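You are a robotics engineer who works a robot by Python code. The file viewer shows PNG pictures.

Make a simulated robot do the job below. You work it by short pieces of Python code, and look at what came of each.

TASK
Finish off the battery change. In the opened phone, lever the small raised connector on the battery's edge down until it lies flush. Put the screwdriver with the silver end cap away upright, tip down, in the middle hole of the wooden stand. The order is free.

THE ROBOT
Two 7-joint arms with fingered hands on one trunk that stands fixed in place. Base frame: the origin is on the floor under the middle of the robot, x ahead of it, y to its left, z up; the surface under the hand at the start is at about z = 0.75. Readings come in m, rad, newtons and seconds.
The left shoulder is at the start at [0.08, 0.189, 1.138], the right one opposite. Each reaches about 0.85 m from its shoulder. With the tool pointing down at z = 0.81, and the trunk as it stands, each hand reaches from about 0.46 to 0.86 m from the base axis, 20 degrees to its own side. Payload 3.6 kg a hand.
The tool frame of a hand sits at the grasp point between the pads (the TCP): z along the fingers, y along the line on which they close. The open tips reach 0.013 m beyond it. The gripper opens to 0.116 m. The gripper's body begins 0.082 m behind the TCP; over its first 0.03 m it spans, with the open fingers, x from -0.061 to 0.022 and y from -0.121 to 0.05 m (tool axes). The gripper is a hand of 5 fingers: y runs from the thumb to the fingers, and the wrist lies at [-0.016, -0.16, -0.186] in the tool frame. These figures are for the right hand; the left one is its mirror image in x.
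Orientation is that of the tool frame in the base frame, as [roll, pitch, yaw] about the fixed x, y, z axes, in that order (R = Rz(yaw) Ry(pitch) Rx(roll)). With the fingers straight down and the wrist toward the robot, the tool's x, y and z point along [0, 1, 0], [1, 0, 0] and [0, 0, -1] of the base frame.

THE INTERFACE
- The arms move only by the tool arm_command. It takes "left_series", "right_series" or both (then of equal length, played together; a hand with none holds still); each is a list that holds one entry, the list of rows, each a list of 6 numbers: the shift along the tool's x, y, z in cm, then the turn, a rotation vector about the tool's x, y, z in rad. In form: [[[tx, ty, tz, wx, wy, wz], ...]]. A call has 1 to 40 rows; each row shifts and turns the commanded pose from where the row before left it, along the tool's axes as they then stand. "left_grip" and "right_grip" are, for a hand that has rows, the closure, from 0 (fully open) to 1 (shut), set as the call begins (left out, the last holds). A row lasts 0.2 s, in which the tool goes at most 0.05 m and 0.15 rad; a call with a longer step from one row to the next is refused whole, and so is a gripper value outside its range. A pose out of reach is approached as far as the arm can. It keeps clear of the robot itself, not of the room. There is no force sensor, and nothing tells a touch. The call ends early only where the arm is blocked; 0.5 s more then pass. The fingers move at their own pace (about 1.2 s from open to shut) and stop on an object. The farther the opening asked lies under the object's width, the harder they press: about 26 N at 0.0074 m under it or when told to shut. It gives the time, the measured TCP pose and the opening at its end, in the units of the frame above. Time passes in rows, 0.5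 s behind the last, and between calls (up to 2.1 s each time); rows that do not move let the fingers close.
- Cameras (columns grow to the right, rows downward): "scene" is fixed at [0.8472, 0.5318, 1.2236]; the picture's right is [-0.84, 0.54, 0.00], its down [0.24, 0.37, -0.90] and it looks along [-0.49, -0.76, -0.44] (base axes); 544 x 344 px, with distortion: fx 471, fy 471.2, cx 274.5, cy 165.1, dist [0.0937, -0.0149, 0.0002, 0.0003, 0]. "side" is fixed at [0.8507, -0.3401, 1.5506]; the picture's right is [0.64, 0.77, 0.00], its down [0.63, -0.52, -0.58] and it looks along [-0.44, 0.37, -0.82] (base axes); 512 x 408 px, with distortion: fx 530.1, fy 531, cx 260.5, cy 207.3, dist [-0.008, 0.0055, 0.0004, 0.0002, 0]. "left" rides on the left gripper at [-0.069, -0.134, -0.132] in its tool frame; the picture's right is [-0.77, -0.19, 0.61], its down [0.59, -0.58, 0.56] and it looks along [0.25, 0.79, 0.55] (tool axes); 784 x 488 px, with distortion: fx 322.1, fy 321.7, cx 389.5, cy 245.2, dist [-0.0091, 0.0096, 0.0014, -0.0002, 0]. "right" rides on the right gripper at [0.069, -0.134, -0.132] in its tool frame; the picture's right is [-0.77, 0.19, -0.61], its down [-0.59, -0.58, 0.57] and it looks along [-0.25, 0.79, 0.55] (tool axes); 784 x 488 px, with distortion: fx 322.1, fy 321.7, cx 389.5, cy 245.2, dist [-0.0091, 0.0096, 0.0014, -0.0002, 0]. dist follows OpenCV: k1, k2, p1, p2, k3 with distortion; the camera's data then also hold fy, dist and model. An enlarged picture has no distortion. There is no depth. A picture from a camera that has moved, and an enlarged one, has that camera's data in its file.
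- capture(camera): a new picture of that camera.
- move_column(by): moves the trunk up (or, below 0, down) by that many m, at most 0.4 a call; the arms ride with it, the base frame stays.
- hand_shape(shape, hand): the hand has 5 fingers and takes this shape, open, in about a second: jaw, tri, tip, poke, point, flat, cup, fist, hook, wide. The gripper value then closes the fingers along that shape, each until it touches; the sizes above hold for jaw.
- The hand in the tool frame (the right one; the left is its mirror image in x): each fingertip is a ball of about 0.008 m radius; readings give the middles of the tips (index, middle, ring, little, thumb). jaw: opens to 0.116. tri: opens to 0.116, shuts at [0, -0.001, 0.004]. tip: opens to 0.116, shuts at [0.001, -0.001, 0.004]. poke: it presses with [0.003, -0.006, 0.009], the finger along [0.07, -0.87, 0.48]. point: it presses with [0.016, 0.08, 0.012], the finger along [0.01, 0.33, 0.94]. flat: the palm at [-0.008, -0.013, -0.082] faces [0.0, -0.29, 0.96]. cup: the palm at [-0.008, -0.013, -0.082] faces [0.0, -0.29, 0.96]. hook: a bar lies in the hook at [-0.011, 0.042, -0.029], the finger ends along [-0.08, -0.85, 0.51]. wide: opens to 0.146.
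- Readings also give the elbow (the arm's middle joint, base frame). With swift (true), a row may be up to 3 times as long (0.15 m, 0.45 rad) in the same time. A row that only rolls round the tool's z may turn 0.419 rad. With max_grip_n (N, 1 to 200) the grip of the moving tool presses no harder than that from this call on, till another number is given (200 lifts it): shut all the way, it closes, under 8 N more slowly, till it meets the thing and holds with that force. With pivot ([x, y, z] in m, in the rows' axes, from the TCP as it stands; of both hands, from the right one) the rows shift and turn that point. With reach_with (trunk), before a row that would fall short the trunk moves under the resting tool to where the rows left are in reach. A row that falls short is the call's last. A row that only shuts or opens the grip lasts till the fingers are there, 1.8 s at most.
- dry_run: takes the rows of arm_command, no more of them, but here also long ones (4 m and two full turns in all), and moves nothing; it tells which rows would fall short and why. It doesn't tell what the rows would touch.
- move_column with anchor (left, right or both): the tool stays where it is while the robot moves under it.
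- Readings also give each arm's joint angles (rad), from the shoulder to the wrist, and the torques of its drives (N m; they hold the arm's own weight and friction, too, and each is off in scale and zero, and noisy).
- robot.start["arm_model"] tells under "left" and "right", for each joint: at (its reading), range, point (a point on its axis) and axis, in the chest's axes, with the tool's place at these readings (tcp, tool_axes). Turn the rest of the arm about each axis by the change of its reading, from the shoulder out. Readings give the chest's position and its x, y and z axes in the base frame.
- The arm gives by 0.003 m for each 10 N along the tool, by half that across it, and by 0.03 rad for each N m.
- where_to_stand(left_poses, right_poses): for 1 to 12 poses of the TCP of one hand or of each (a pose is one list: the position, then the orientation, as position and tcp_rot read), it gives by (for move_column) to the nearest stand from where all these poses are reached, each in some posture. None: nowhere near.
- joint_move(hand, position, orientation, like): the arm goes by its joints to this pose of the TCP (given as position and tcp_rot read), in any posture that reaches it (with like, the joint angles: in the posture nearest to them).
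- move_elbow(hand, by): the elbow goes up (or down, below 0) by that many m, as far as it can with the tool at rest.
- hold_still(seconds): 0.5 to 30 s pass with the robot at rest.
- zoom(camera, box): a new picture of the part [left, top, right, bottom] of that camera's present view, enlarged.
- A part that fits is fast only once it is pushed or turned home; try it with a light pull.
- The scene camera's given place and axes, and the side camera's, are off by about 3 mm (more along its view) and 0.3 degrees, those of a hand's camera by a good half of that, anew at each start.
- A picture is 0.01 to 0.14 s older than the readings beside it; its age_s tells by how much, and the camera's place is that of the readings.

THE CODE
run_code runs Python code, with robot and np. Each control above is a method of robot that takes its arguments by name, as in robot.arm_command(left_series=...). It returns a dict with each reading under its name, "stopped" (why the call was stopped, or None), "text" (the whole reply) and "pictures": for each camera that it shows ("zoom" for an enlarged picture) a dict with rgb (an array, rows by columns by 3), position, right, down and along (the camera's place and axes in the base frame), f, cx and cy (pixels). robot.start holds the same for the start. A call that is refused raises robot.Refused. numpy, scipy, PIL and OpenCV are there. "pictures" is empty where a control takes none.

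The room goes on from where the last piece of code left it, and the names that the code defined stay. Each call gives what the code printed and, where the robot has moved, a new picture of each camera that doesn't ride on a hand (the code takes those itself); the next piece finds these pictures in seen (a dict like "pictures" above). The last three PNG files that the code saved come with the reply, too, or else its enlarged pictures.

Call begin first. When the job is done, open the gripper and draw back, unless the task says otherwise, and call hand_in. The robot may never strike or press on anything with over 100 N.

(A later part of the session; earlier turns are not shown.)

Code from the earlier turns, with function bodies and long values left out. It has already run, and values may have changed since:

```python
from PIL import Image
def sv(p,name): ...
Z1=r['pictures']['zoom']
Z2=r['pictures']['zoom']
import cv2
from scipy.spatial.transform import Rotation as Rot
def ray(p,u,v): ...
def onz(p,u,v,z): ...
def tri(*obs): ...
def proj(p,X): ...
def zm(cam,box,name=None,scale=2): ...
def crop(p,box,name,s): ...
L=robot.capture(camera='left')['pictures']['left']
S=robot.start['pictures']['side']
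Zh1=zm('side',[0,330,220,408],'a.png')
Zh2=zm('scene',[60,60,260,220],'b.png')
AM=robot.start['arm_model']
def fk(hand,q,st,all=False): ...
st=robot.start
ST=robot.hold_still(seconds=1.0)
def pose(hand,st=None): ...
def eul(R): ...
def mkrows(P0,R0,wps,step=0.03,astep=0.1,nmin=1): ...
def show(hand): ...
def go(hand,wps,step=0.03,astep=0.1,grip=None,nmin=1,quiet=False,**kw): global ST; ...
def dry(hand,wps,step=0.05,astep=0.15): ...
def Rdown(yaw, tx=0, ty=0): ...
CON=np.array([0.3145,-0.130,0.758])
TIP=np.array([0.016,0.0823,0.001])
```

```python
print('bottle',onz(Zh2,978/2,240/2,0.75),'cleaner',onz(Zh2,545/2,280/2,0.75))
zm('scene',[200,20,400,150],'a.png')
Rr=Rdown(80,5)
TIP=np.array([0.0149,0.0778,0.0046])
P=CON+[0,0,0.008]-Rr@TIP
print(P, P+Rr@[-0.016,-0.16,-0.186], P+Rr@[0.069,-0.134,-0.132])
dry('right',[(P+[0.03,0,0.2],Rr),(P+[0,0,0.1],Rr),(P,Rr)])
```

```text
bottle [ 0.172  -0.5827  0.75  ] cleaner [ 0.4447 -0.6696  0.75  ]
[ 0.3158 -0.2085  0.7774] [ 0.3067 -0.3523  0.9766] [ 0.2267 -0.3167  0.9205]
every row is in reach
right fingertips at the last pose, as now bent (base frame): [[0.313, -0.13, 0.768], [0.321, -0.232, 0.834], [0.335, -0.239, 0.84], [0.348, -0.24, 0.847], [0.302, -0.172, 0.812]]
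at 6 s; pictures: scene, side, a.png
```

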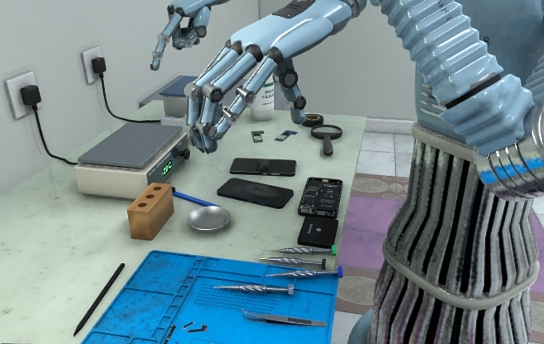

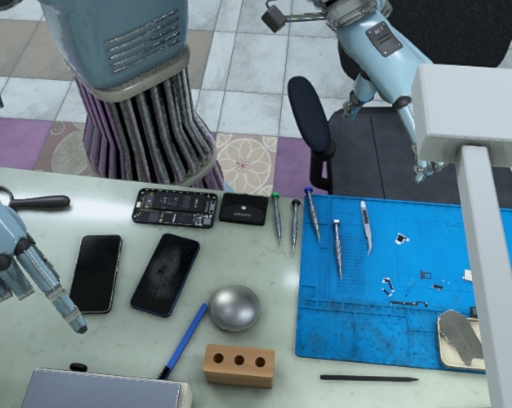

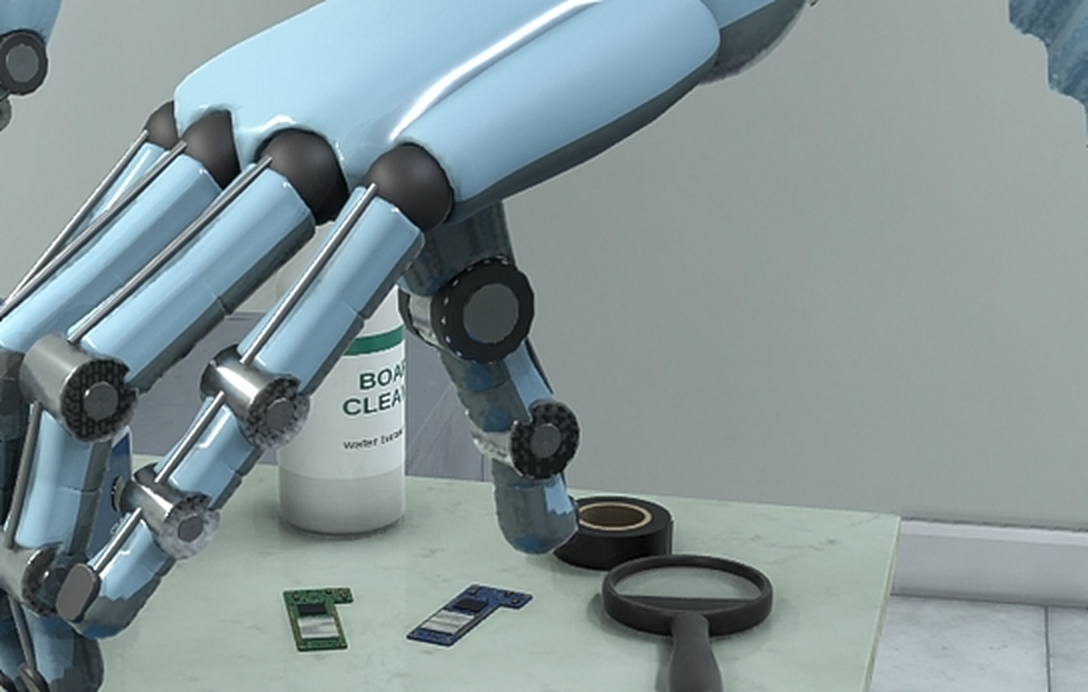

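```python
RP=Rdown(80,5);PP=CON+[0,0,0.008]-RP@TIP
go('right',[(PP+[0.03,0,0.2],RP),(PP+[0,0,0.1],RP)])
print(ST['right_fingertips'],ST['chest position'])
def cap(cam,name=None):
    p=robot.capture(camera=cam)['pictures'][cam]
    if name: sv(p,name)
    return p
def zat(cam,X,half,name=None,scale=2):
    p=cap(cam);u,v=proj(p,X);h,w=p['rgb'].shape[:2]
    hh=half*h/w
    return zm(cam,[max(0,u-half),max(0,v-hh),min(w,u+half),min(h,v+hh)],name,scale)
Rc=cap('right','a.png');print(proj(Rc,CON))
```

```text
right P [ 0.3163 -0.2096  0.8801] rpy [-3.052  0.001  2.967] w 0.1081 q [-0.168, 1.461, 0.154, 2.292, 1.981, -1.009, -0.927] elb [0.0587, -0.5059, 1.0994] stop None
  err [ 0.0005 -0.0011  0.0027] [-0.0025 -0.0006 -0.0001]
[[0.0149, 0.0778, 0.0046], [-0.0094, -0.027, -0.0539], [-0.0253, -0.0322, -0.0593], [-0.0387, -0.0314, -0.0664], [0.0183, 0.03, -0.037]] [0.0418, -0.0003, 1.1336]
[321.4957 287.5263]
at 10 s; pictures: scene, side, a.png
```

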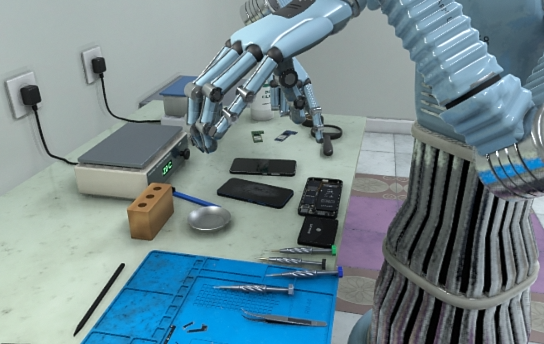

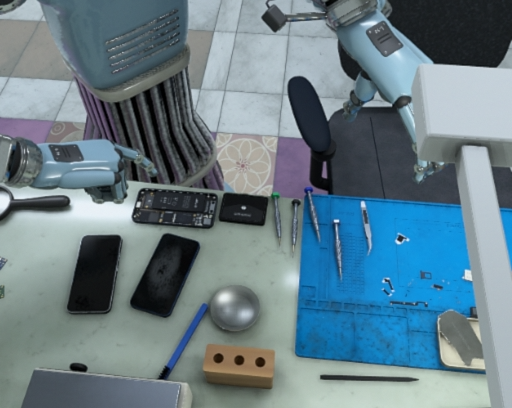

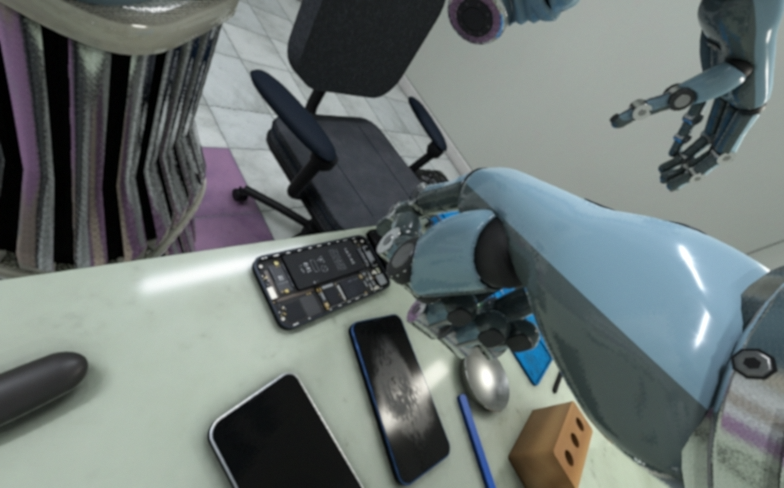

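```python
H1=zat('right',CON,65,'a.png',1)
go('right',[(PP+[0.03,0.05,0.05],RP)])
H2=zat('right',CON,65,'b.png',1)
print(proj(H1,CON),proj(H2,CON))
u,v=proj(H2,CON);crop(H2,(int(u)-110,int(v)-80,int(u)+110,int(v)+80),'c.png',5);print(int(u)-110,int(v)-80)
```

```text
right P [ 0.3422 -0.1548  0.8276] rpy [-3.052 -0.005  2.969] w 0.1081 q [0.209, 1.312, -0.318, 2.267, 1.695, -0.951, -0.747] elb [0.1161, -0.4889, 1.0415] stop None
  err [-0.0036  0.0037  0.0002] [-0.0014  0.0053  0.0019]
[395.3269 247.6846] [397.7738 247.9804]
287 167
at 11 s; pictures: scene, side, a.png, b.png, c.png
```

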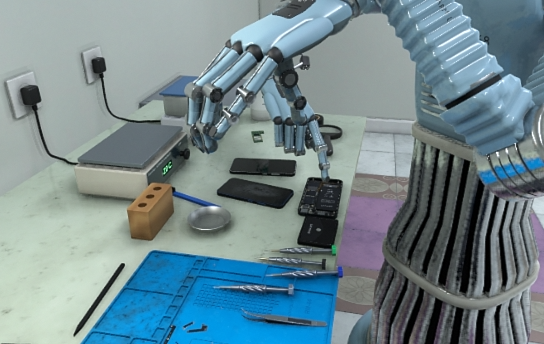

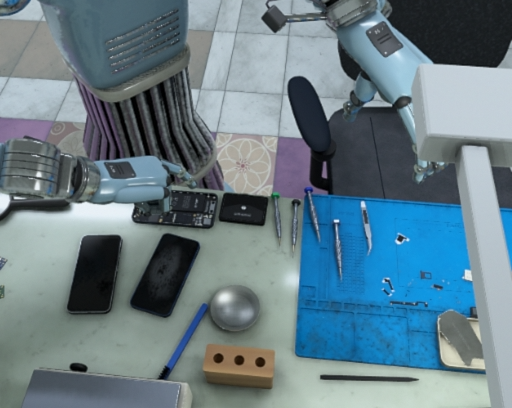

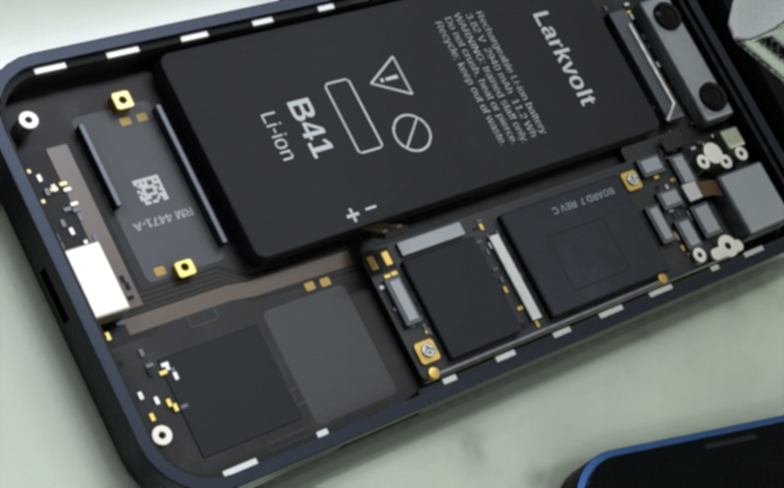

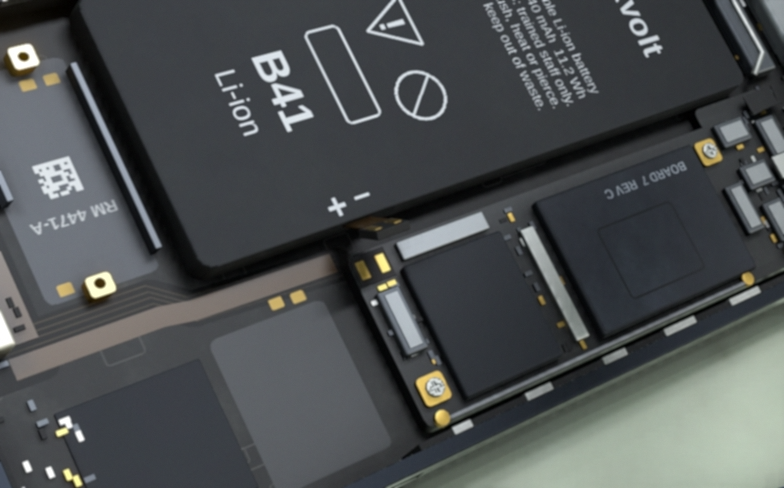

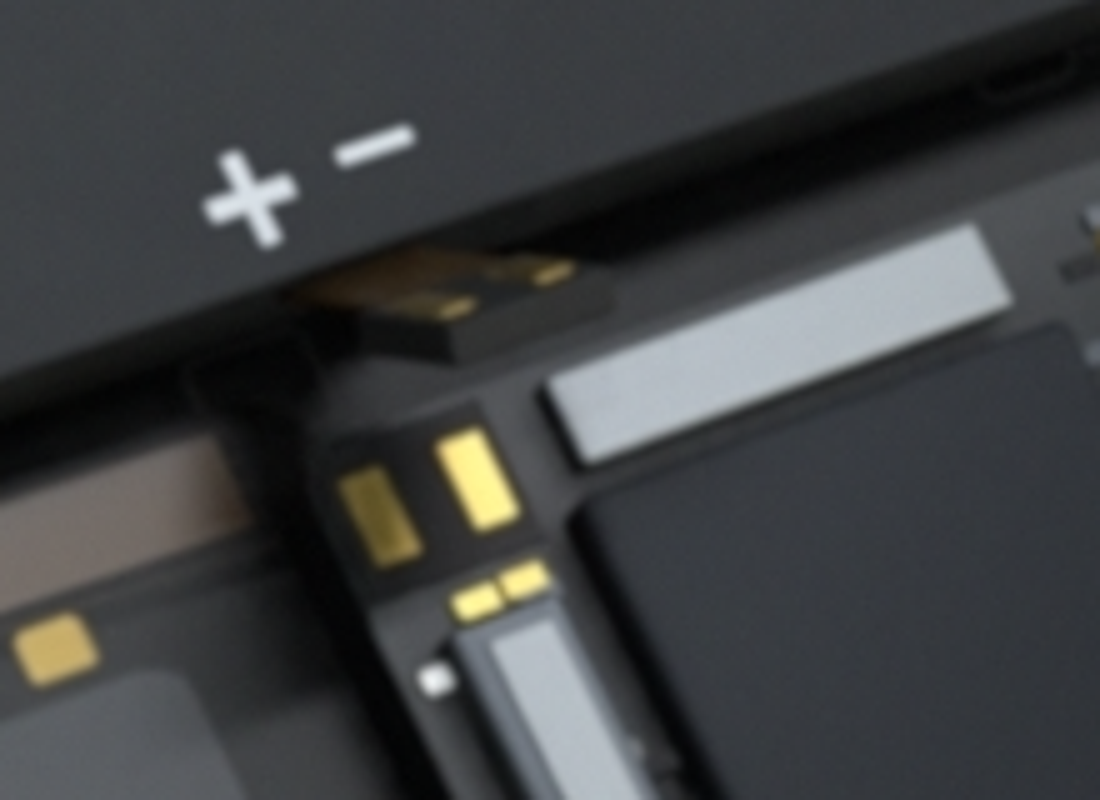

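```python
def h2(u,v): return (H2,287+(u+.5)/5-.5,167+(v+.5)/5-.5)
print('+ hand only',tri((H1,353,214.5),h2(250,199)))
print('screw hand only',tri((H1,428,350),(H2,434,387)))
print('screw2 hand only',tri((H1,632,179),(H2,709,151)))
print('+ all',tri((H1,353,214.5),h2(250,199),(Z1,120+398/6-.5,170+133/6-.5),(Z2,150+703/7-.5,80+393/7-.5)))
print('+ h+scene',tri((H1,353,214.5),h2(250,199),(Z2,150+703/7-.5,80+393/7-.5)))
print('+ h+side',tri((H1,353,214.5),h2(250,199),(Z1,120+398/6-.5,170+133/6-.5)))
ST=robot.hold_still(seconds=1);show('right')
H3=zat('right',CON,65,'b.png',1)
u,v=proj(H1,CON);crop(H1,(300,180,450,300),'c.png',7)
```

```text
+ hand only (array([ 0.3034, -0.1332,  0.7658]), [0.0001, 0.0001])
screw hand only (array([ 0.3225, -0.1492,  0.7641]), [0.0002, 0.0002])
screw2 hand only (array([ 0.3496, -0.1019,  0.7686]), [0.0001, 0.0001])
+ all (array([ 0.3068, -0.1257,  0.7553]), [0.0002, 0.0011, 0.0023, 0.0023])
+ h+scene (array([ 0.307 , -0.1264,  0.7548]), [0.0009, 0.001, 0.0017])
+ h+side (array([ 0.3061, -0.1252,  0.7552]), [0.0007, 0.0011, 0.0017])
right P [ 0.3423 -0.1551  0.8274] rpy [-3.056 -0.002  2.966] w 0.1081 q [0.206, 1.312, -0.316, 2.267, 1.696, -0.948, -0.75] elb [0.1154, -0.4862, 1.0455] stop None
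at 12 s; pictures: scene, side, b.png, c.png
```

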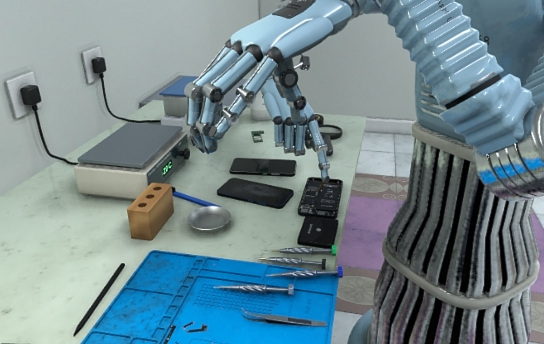

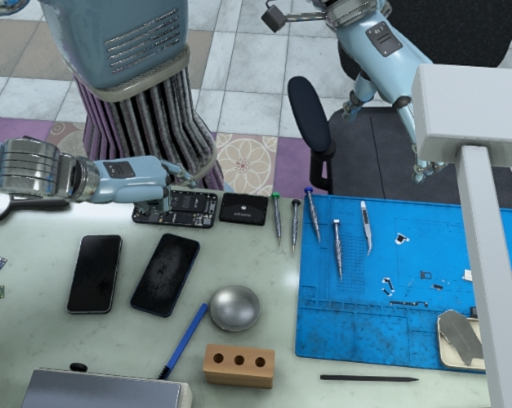

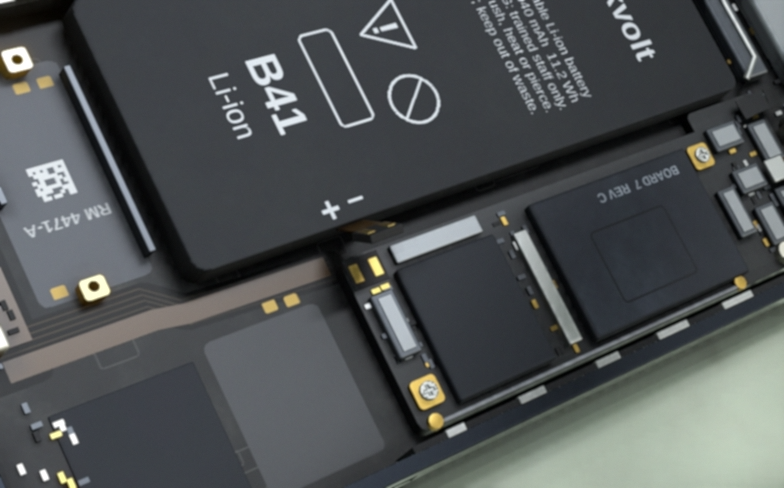

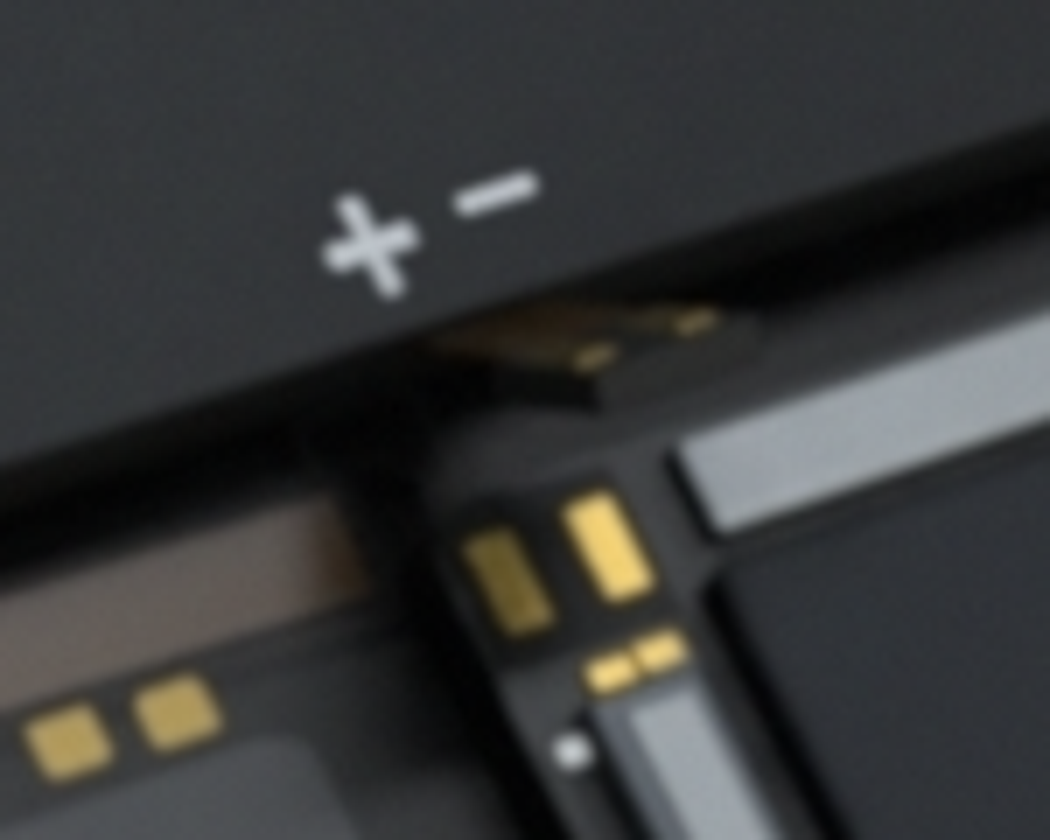

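```python
def anch(p,u,v,X):
    o,d=ray(p,u,v);q=dict(p);e=(X-o)-d*((X-o)@d);q['position']=o+e;return q
PL=np.array([0.307,-0.1255,0.756])
f1=lambda u,v:(300+(u+.5)/7-.5,180+(v+.5)/7-.5)
f2=lambda u,v:(287+(u+.5)/5-.5,167+(v+.5)/5-.5)
fs=lambda u,v:(120+(u+.5)/6-.5,170+(v+.5)/6-.5)
fc=lambda u,v:(150+(u+.5)/7-.5,80+(v+.5)/7-.5)
A1=anch(H1,*f1(371,246),PL);A2=anch(H2,*f2(250,199),PL);As=anch(Z1,*fs(398,133),PL);Ac=anch(Z2,*fc(703,393),PL)
print([a['position']-b['position'] for a,b in((A1,H1),(A2,H2),(As,Z1),(Ac,Z2))])
ea=np.array([np.cos(np.radians(44.5)),np.sin(np.radians(44.5)),0]);eb=np.array([ea[1],-ea[0],0]);EB=np.array([ea,eb,[0,0,1]])
def pr(n,*o):
    X,e=tri(*o);print(n,X,'local mm',(EB@(X-PL)*1000).round(1),e);return X
pA=pr('padA',(A1,*f1(508,583)),(A2,*f2(380,517)),(As,*fs(378,281)),(Ac,*fc(525,412)))
pB=pr('padB',(A1,*f1(608,547)),(A2,*f2(478,479)),(As,*fs(433,286)),(Ac,*fc(517,440)))
tA=pr('tipA',(A1,*f1(595,356)),(A2,*f2(457,308)),(Ac,*fc(588,285)))
tB=pr('tipB',(A1,*f1(697,321)),(A2,*f2(553,272)),(Ac,*fc(577,315)))
pr('screw',(A1,428,350),(A2,434,387),(As,*fs(331,543)),(Ac,*fc(162,372)))
pr('strip corner',(A1,*f1(720,533)),(A2,*f2(588,463)),(As,*fs(478,299)),(Ac,*fc(493,457)))
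pr('conn corner',(A2,*f2(492,642)),(As,*fs(365,341)),(Ac,*fc(437,383)))
for u,v in [(290,295),(425,248)]:
    for z in (0.755,0.7555,0.756): print((EB@(onz(A2,*f2(u,v),z)-PL)*1000).round(1))
go('right',[(PP+[0.0,0.0,0.03],RP)],step=0.015)
ST=robot.hold_still(seconds=1);show('right');print(PP+[0,0,0.03],ST['chest position'])
T1=zat('scene',CON+[0,0,0.015],45,'a.png');T2=zat('side',CON+[0,0,0.015],43,'b.png');T3=zat('right',CON+[0,0,0.015],65,'c.png',1)
P,R=pose('right');ft=P+R@ST['right_fingertips'][0];print(ft,proj(T1,ft)*2,proj(T2,ft)*2,proj(T3,ft))
```

```text
[array([0.0005, 0.0005, 0.0005]), array([0.001 , 0.0009, 0.0008]), array([ 0.0008, -0.0015, -0.0009]), array([-0.002,  0.001,  0.001])]
padA [ 0.3133 -0.1312  0.7542] local mm [ 0.5  8.5 -1.8] [0.0, 0.0001, 0.0001, 0.0]
padB [ 0.3154 -0.1291  0.7543] local mm [ 3.5  8.5 -1.7] [0.0, 0.0, 0.0, 0.0]
tipA [ 0.3114 -0.1293  0.7615] local mm [0.5 5.8 5.5] [0.0001, 0.0001, 0.0001]
tipB [ 0.3136 -0.1272  0.7614] local mm [3.5 5.8 5.4] [0.0, 0.0, 0.0]
screw [ 0.3266 -0.1427  0.7552] local mm [ 1.9 26.  -0.8] [0.0001, 0.0001, 0.0002, 0.0001]
strip corner [ 0.3179 -0.1278  0.7547] local mm [ 6.2  9.3 -1.3] [0.0001, 0.0001, 0.0001, 0.0]
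conn corner [ 0.3167 -0.134   0.7555] local mm [ 1.  12.9 -0.5] [0.0001, 0.0002, 0.0002]
[ 0.5  2.5 -1. ]
[ 0.1  2.6 -0.5]
[-0.2  2.7  0. ]
[ 4.6  2.4 -1. ]
[ 4.3  2.6 -0.5]
[3.9 2.7 0. ]
right P [ 0.3192 -0.2101  0.8044] rpy [-3.058  0.     2.967] w 0.1081 q [-0.086, 1.386, -0.141, 2.204, 1.854, -0.908, -1.042] elb [0.0663, -0.5008, 1.0686] stop None
  err [ 0.0034 -0.0016 -0.003 ] [ 0.0036 -0.0006 -0.0001]
right P [ 0.3192 -0.2097  0.8045] rpy [-3.056 -0.001  2.968] w 0.1081 q [-0.08, 1.386, -0.145, 2.206, 1.85, -0.909, -1.037] elb [0.0679, -0.4995, 1.0652] stop None
[ 0.3158 -0.2085  0.8074] [0.0416, -0.0003, 1.1337]
[ 0.3178 -0.1312  0.7933] [534.1473 241.1792] [497.4919 357.7461] [496.2841 187.8216]
at 14 s; pictures: scene, side, a.png, b.png, c.png
```

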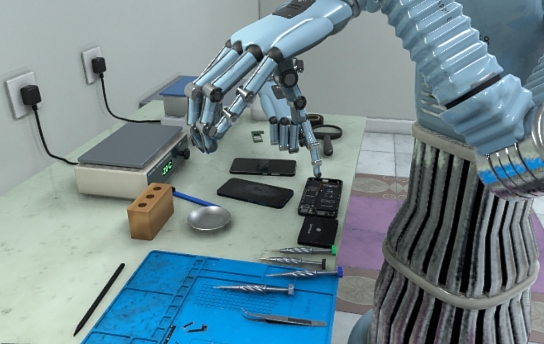

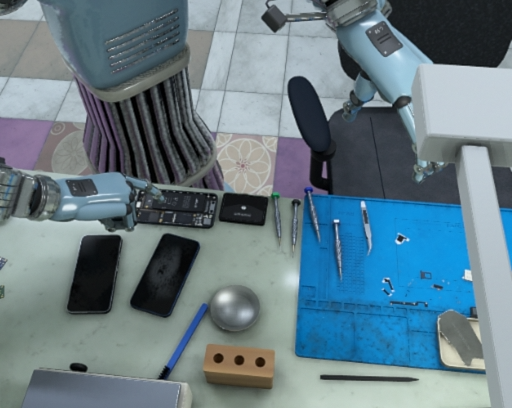

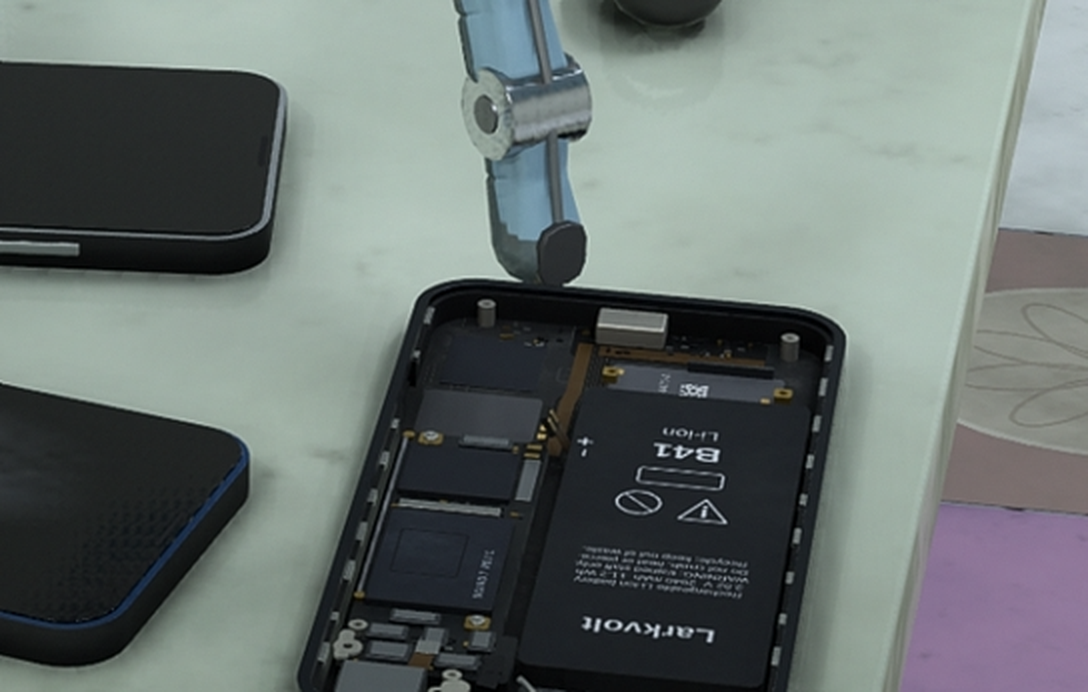

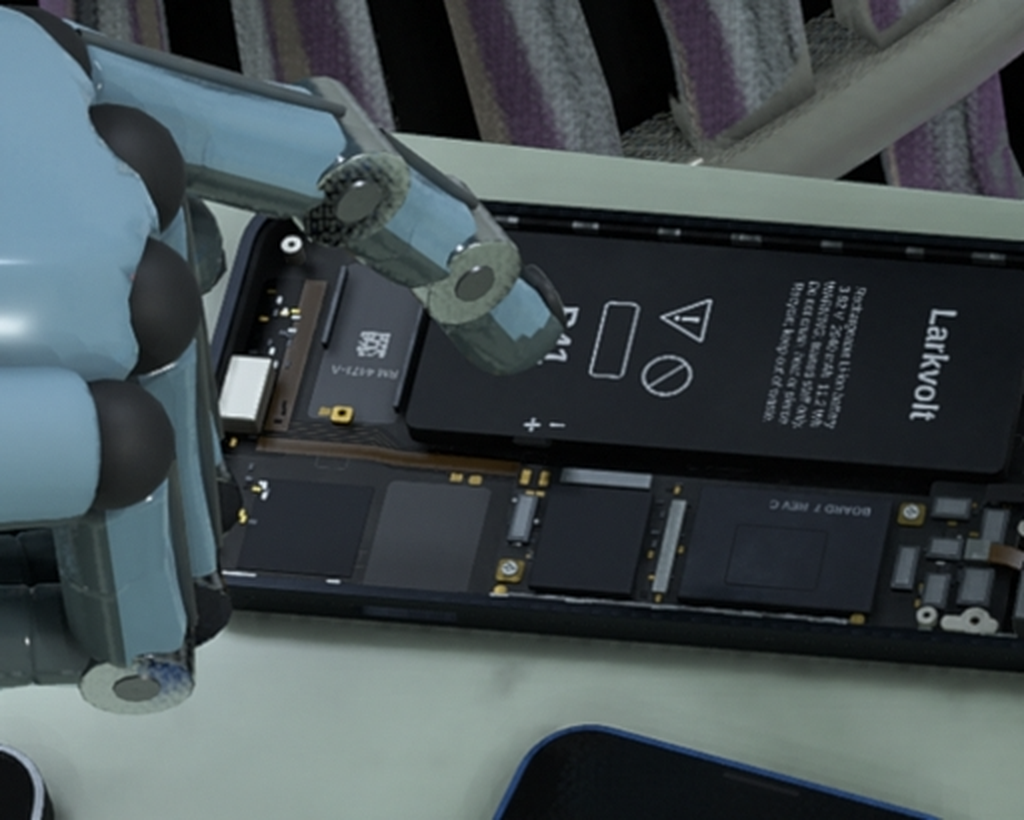

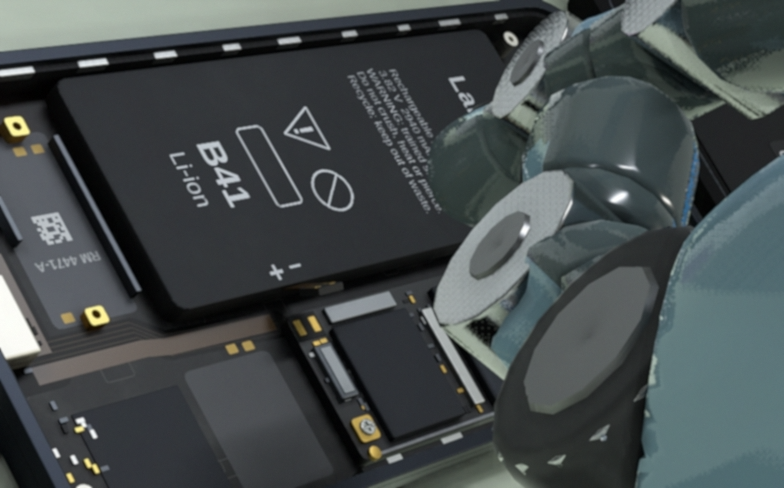

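```python
dS=As['position']-Z1['position'];dC=Ac['position']-Z2['position']
def sh(p,d):
    q=dict(p);q['position']=p['position']+d;return q
a1=sh(T1,dC);a2=sh(T2,dS);a3=anch(T3,277,272,PL)
print(proj(a1,PL)*2,proj(a2,PL)*2,a3['position']-T3['position'])
X=pr('finger',(a1,538/2,240/2),(a2,508/2,325/2),(a3,480,168));print(X-ft)
def loc(X): return (EB@(X-PL)*1000).round(1)
def step(hand,d,n=1,rv=(0,0,0),**kw):
    global ST
    P,R=pose(hand)
    row=[float(x) for x in list(R.T@np.array(d)*100/n)+list(R.T@np.array(rv)/n)]
    ST=robot.arm_command(**{hand+'_series':[[row]*n]},**kw)
    P1,R1=pose(hand)
    print('cmd',np.array(d)*1000,'moved',((P1-P)*1000).round(1),'rot',Rot.from_matrix(R1@R.T).as_rotvec().round(3),ST['stopped'])
def ftip():
    P,R=pose('right');return P+R@ST['right_fingertips'][0]
print(loc(ftip()))
step('right',[0,0,0]);print(loc(ftip()))
step('right',[0,0,-0.005],2);print(loc(ftip()))
step('right',[0,0,-0.005],2);print(loc(ftip()))
step('right',[0,0,-0.005],2);print(loc(ftip()))
T1=zat('scene',CON+[0,0,0.008],45);T2=zat('side',CON+[0,0,0.008],43);T3=zat('right',CON+[0,0,0.008],65)
def views(X=None,tag=''):
    global T1,T2,T3
    c=CON+[0,0,0.006]
    T1=zat('scene',c,45);T2=zat('side',c,43);T3=zat('right',c,65)
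    outs=[]
    for p,half,s,n in((sh(T1,dC),70,7,'a'),(sh(T2,dS),70,7,'b'),(T3,140,4,'c')):
        u,v=proj(p,c);u=int(u);v=int(v);x0=u-half;y0=v-int(half*.8)
        im=np.array(Image.fromarray(p['rgb']).crop((x0,y0,u+half,v+int(half*.8))).resize((2*half*s,2*int(half*.8)*s),Image.BICUBIC))
        im=(255*(im/255.)**0.7).astype(np.uint8)
        if X is not None:
            q=(proj(p,X)-[x0,y0]+.5)*s-.5;rr=0.008*p['f']/np.linalg.norm(X-p['position'])*s
            cv2.circle(im,(int(q[0]),int(q[1])),int(rr),(255,0,0),1);cv2.circle(im,(int(q[0]),int(q[1])),3,(255,0,0),-1)
        Image.fromarray(im).save(n+'.png');outs.append((p,x0,y0,s))
    return outs
OFF=X-ft
V=views(ftip()+OFF)
```

```text
[583.7059 440.8039] [531.5619 424.4584] [0.0009 0.0012 0.0015]
finger [ 0.316  -0.1287  0.7949] local mm [ 4.2  8.7 38.9] [0.0002, 0.0004, 0.0004]
[-0.0018  0.0024  0.0017]
[ 3.8 11.6 37.3]
cmd [0 0 0] moved [0. 0. 0.] rot [0. 0. 0.] None
[ 3.8 11.6 37.3]
cmd [ 0.  0. -5.] moved [-1.8 -0.4 -5.1] rot [0. 0. 0.] None
[ 2.2 10.7 32.2]
cmd [ 0.  0. -5.] moved [ 0.9  0.9 -4. ] rot [0. 0. 0.] None
[ 3.5 10.6 28.2]
cmd [ 0.  0. -5.] moved [-0.7 -1.3 -5.6] rot [ 0.    -0.    -0.002] None
[ 2.2 11.2 22.6]
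at 17 s; pictures: scene, side, a.png, b.png, c.png
```

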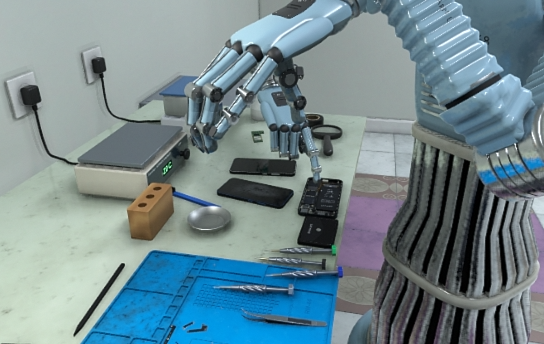

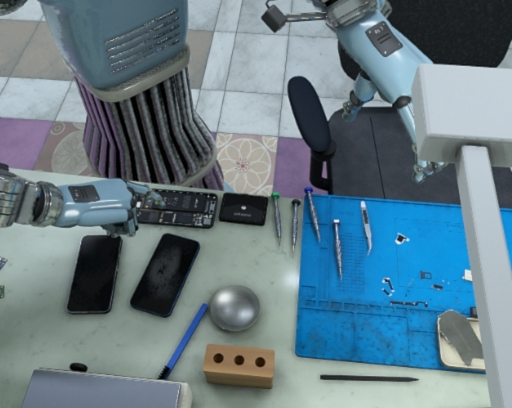

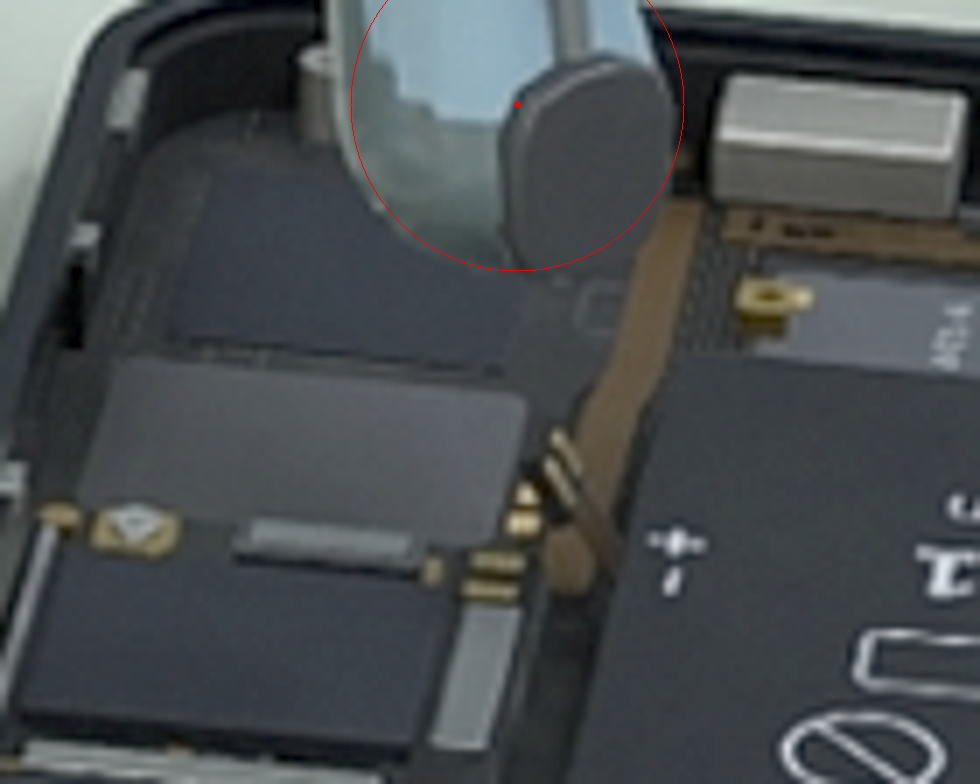

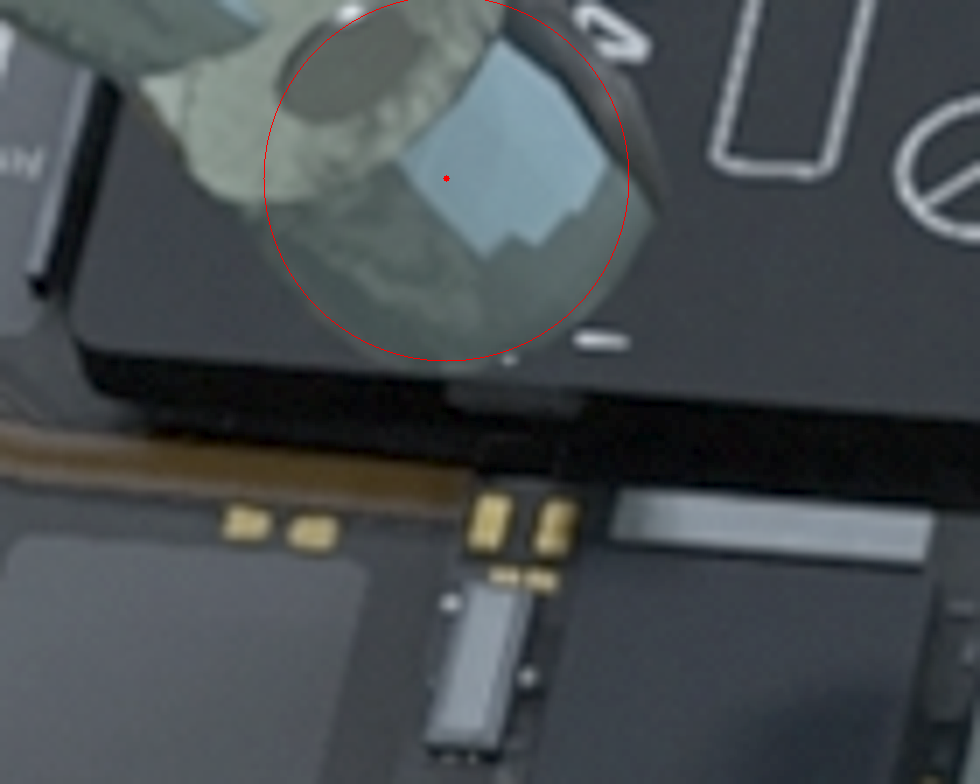

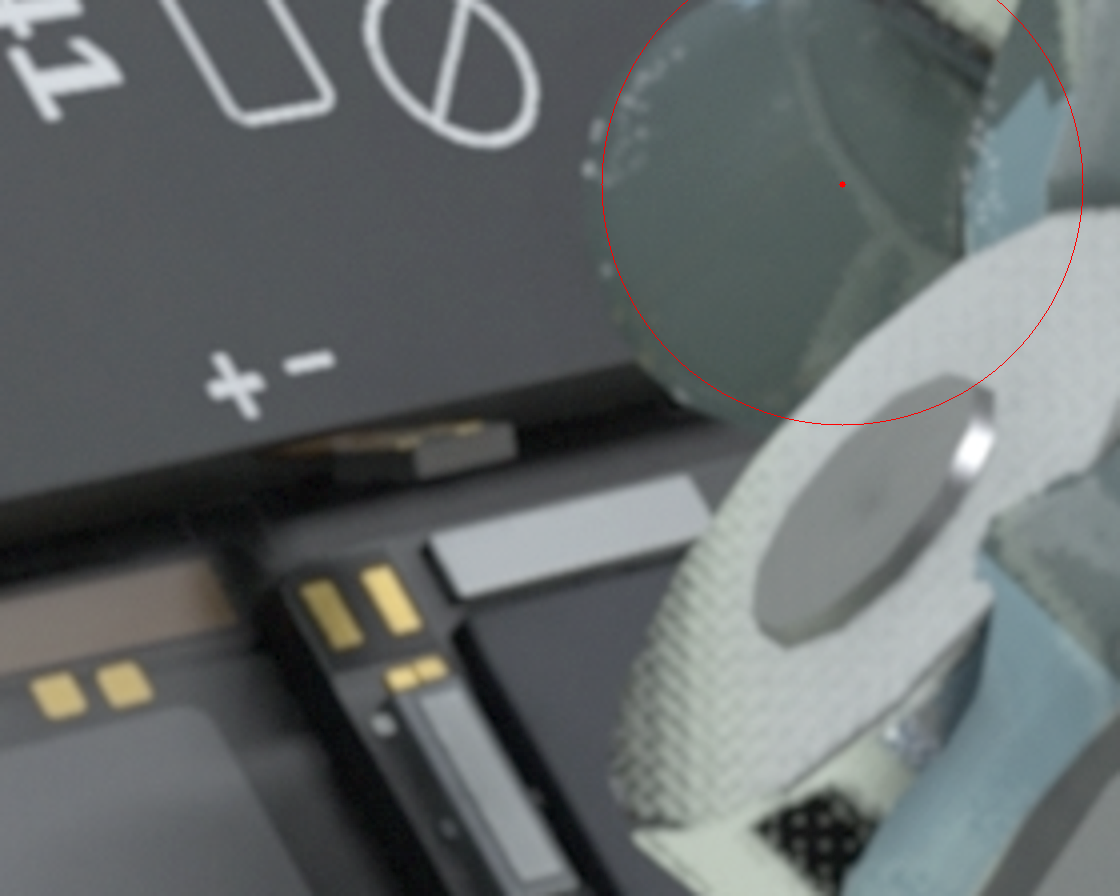

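```python
def fl(): return EB@(ftip()+OFF-PL)*1000
def tol(t,n=2):
    d=EB.T@(np.array(t)-fl())/1000
    step('right',d,n);print('   finger local',fl().round(1),'torq',ST['right_joint torques'],ST['right_fingertips'][0])
tol([2,4,17],3)
V=views(ftip()+OFF)
```

```text
cmd [-3.3745  2.5953 -7.2409] moved [-3.6  3.1 -8.5] rot [-0.     0.     0.002] None
   finger local [ 2.1  3.4 15.7] torq [5.11, 13.03, 6.52, 2.87, 1.11, 0.78, 0.03] [0.0149, 0.0778, 0.0046]
at 18 s; pictures: scene, side, a.png, b.png, c.png
```

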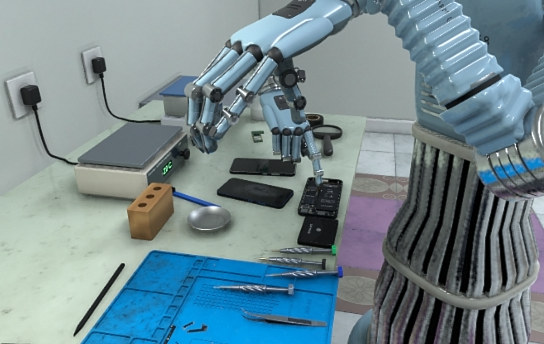

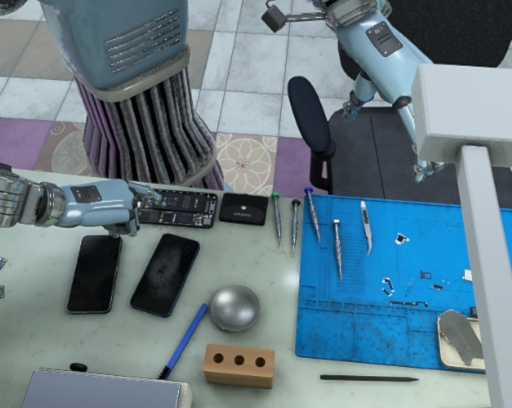

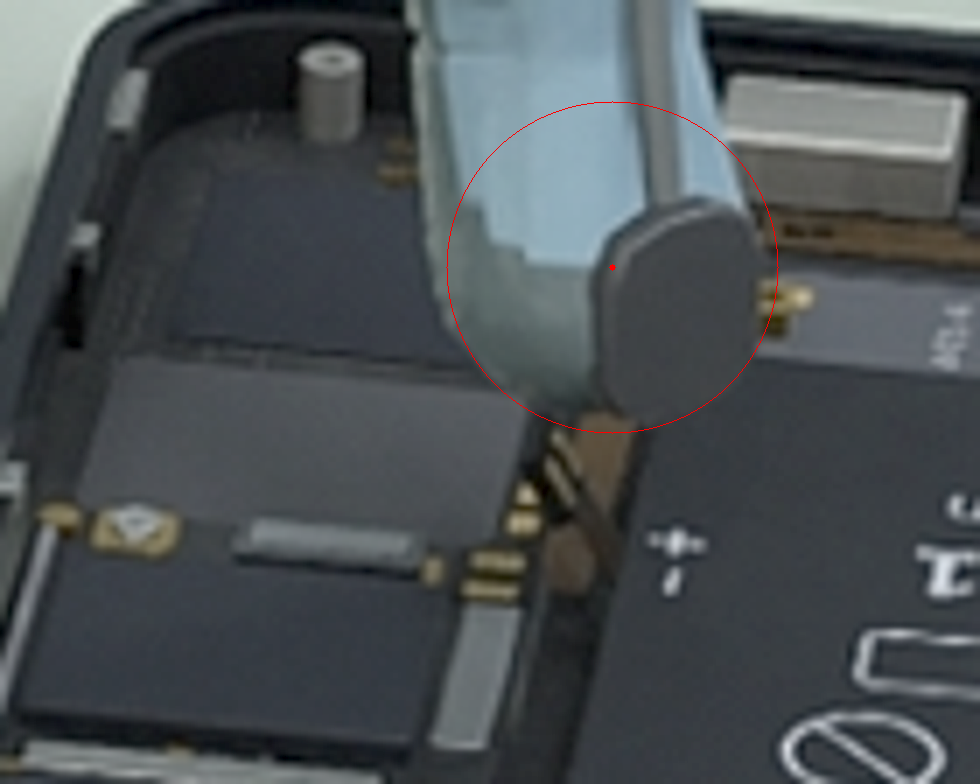

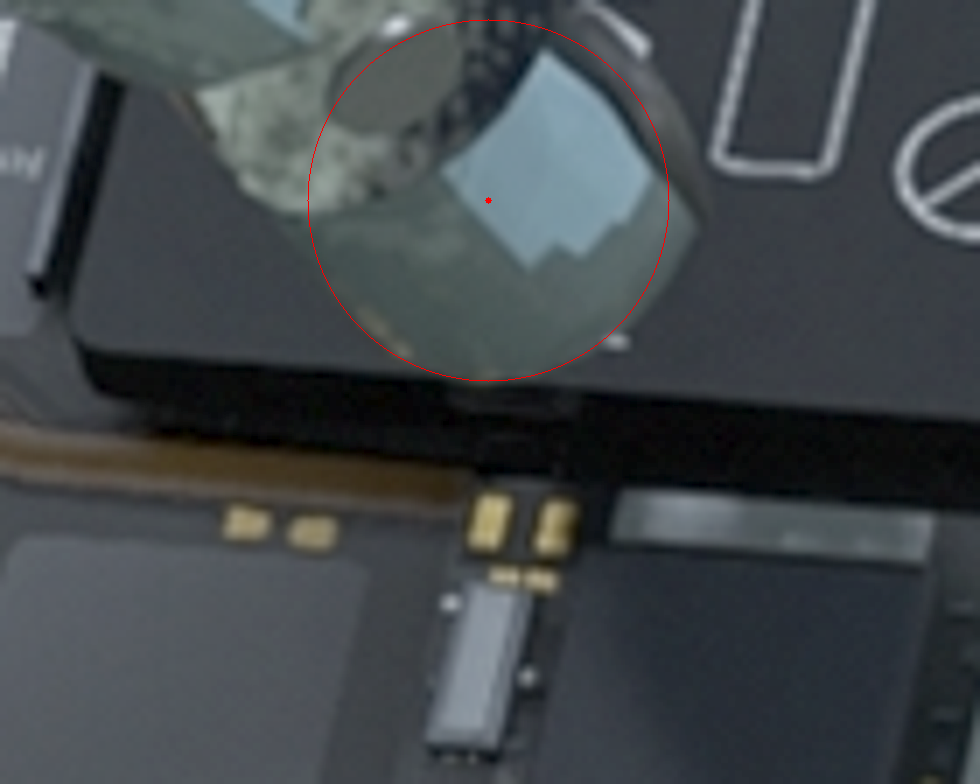

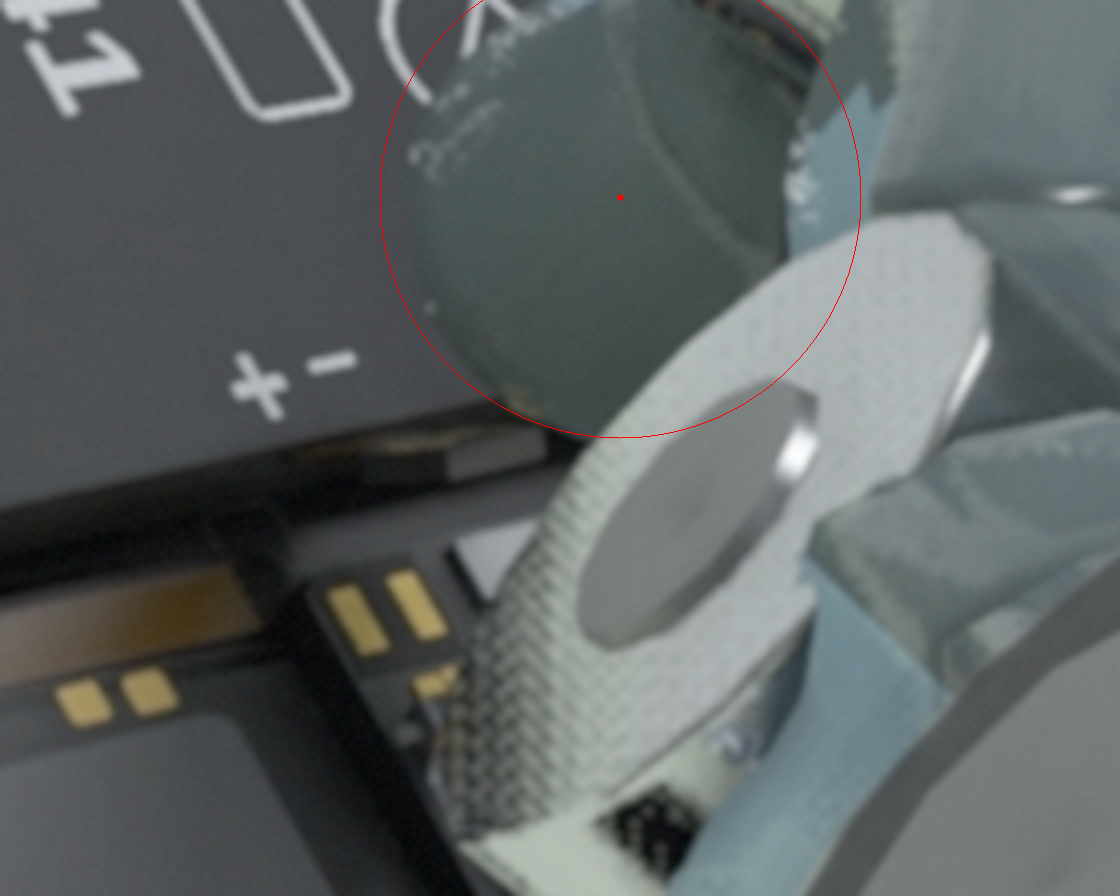

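```python
step('right',EB.T@np.array([0,1.2,-2.5])/1000,2);print(fl().round(1),ST['right_joint torques'],ST['right_fingertips'][0])
step('right',EB.T@np.array([0,1.5,-2.0])/1000,2);print(fl().round(1),ST['right_joint torques'],ST['right_fingertips'][0])
V=views(ftip()+OFF)
```

```text
cmd [ 0.8411 -0.8559 -2.5   ] moved [ 0.3 -1.6 -1.5] rot [ 0.    -0.    -0.002] None
[ 1.3  4.8 14.2] [6.22, 12.78, 6.05, 2.48, 1.09, 0.67, 0.11] [0.0149, 0.0778, 0.0046]
cmd [ 1.0514 -1.0699 -2.    ] moved [ 1.1 -1.  -1.6] rot [-0.     0.     0.002] None
[ 1.3  6.2 12.6] [6.88, 12.18, 6.14, 2.68, 1.18, 0.61, 0.05] [0.0149, 0.0778, 0.0046]
at 20 s; pictures: scene, side, a.png, b.png, c.png
```

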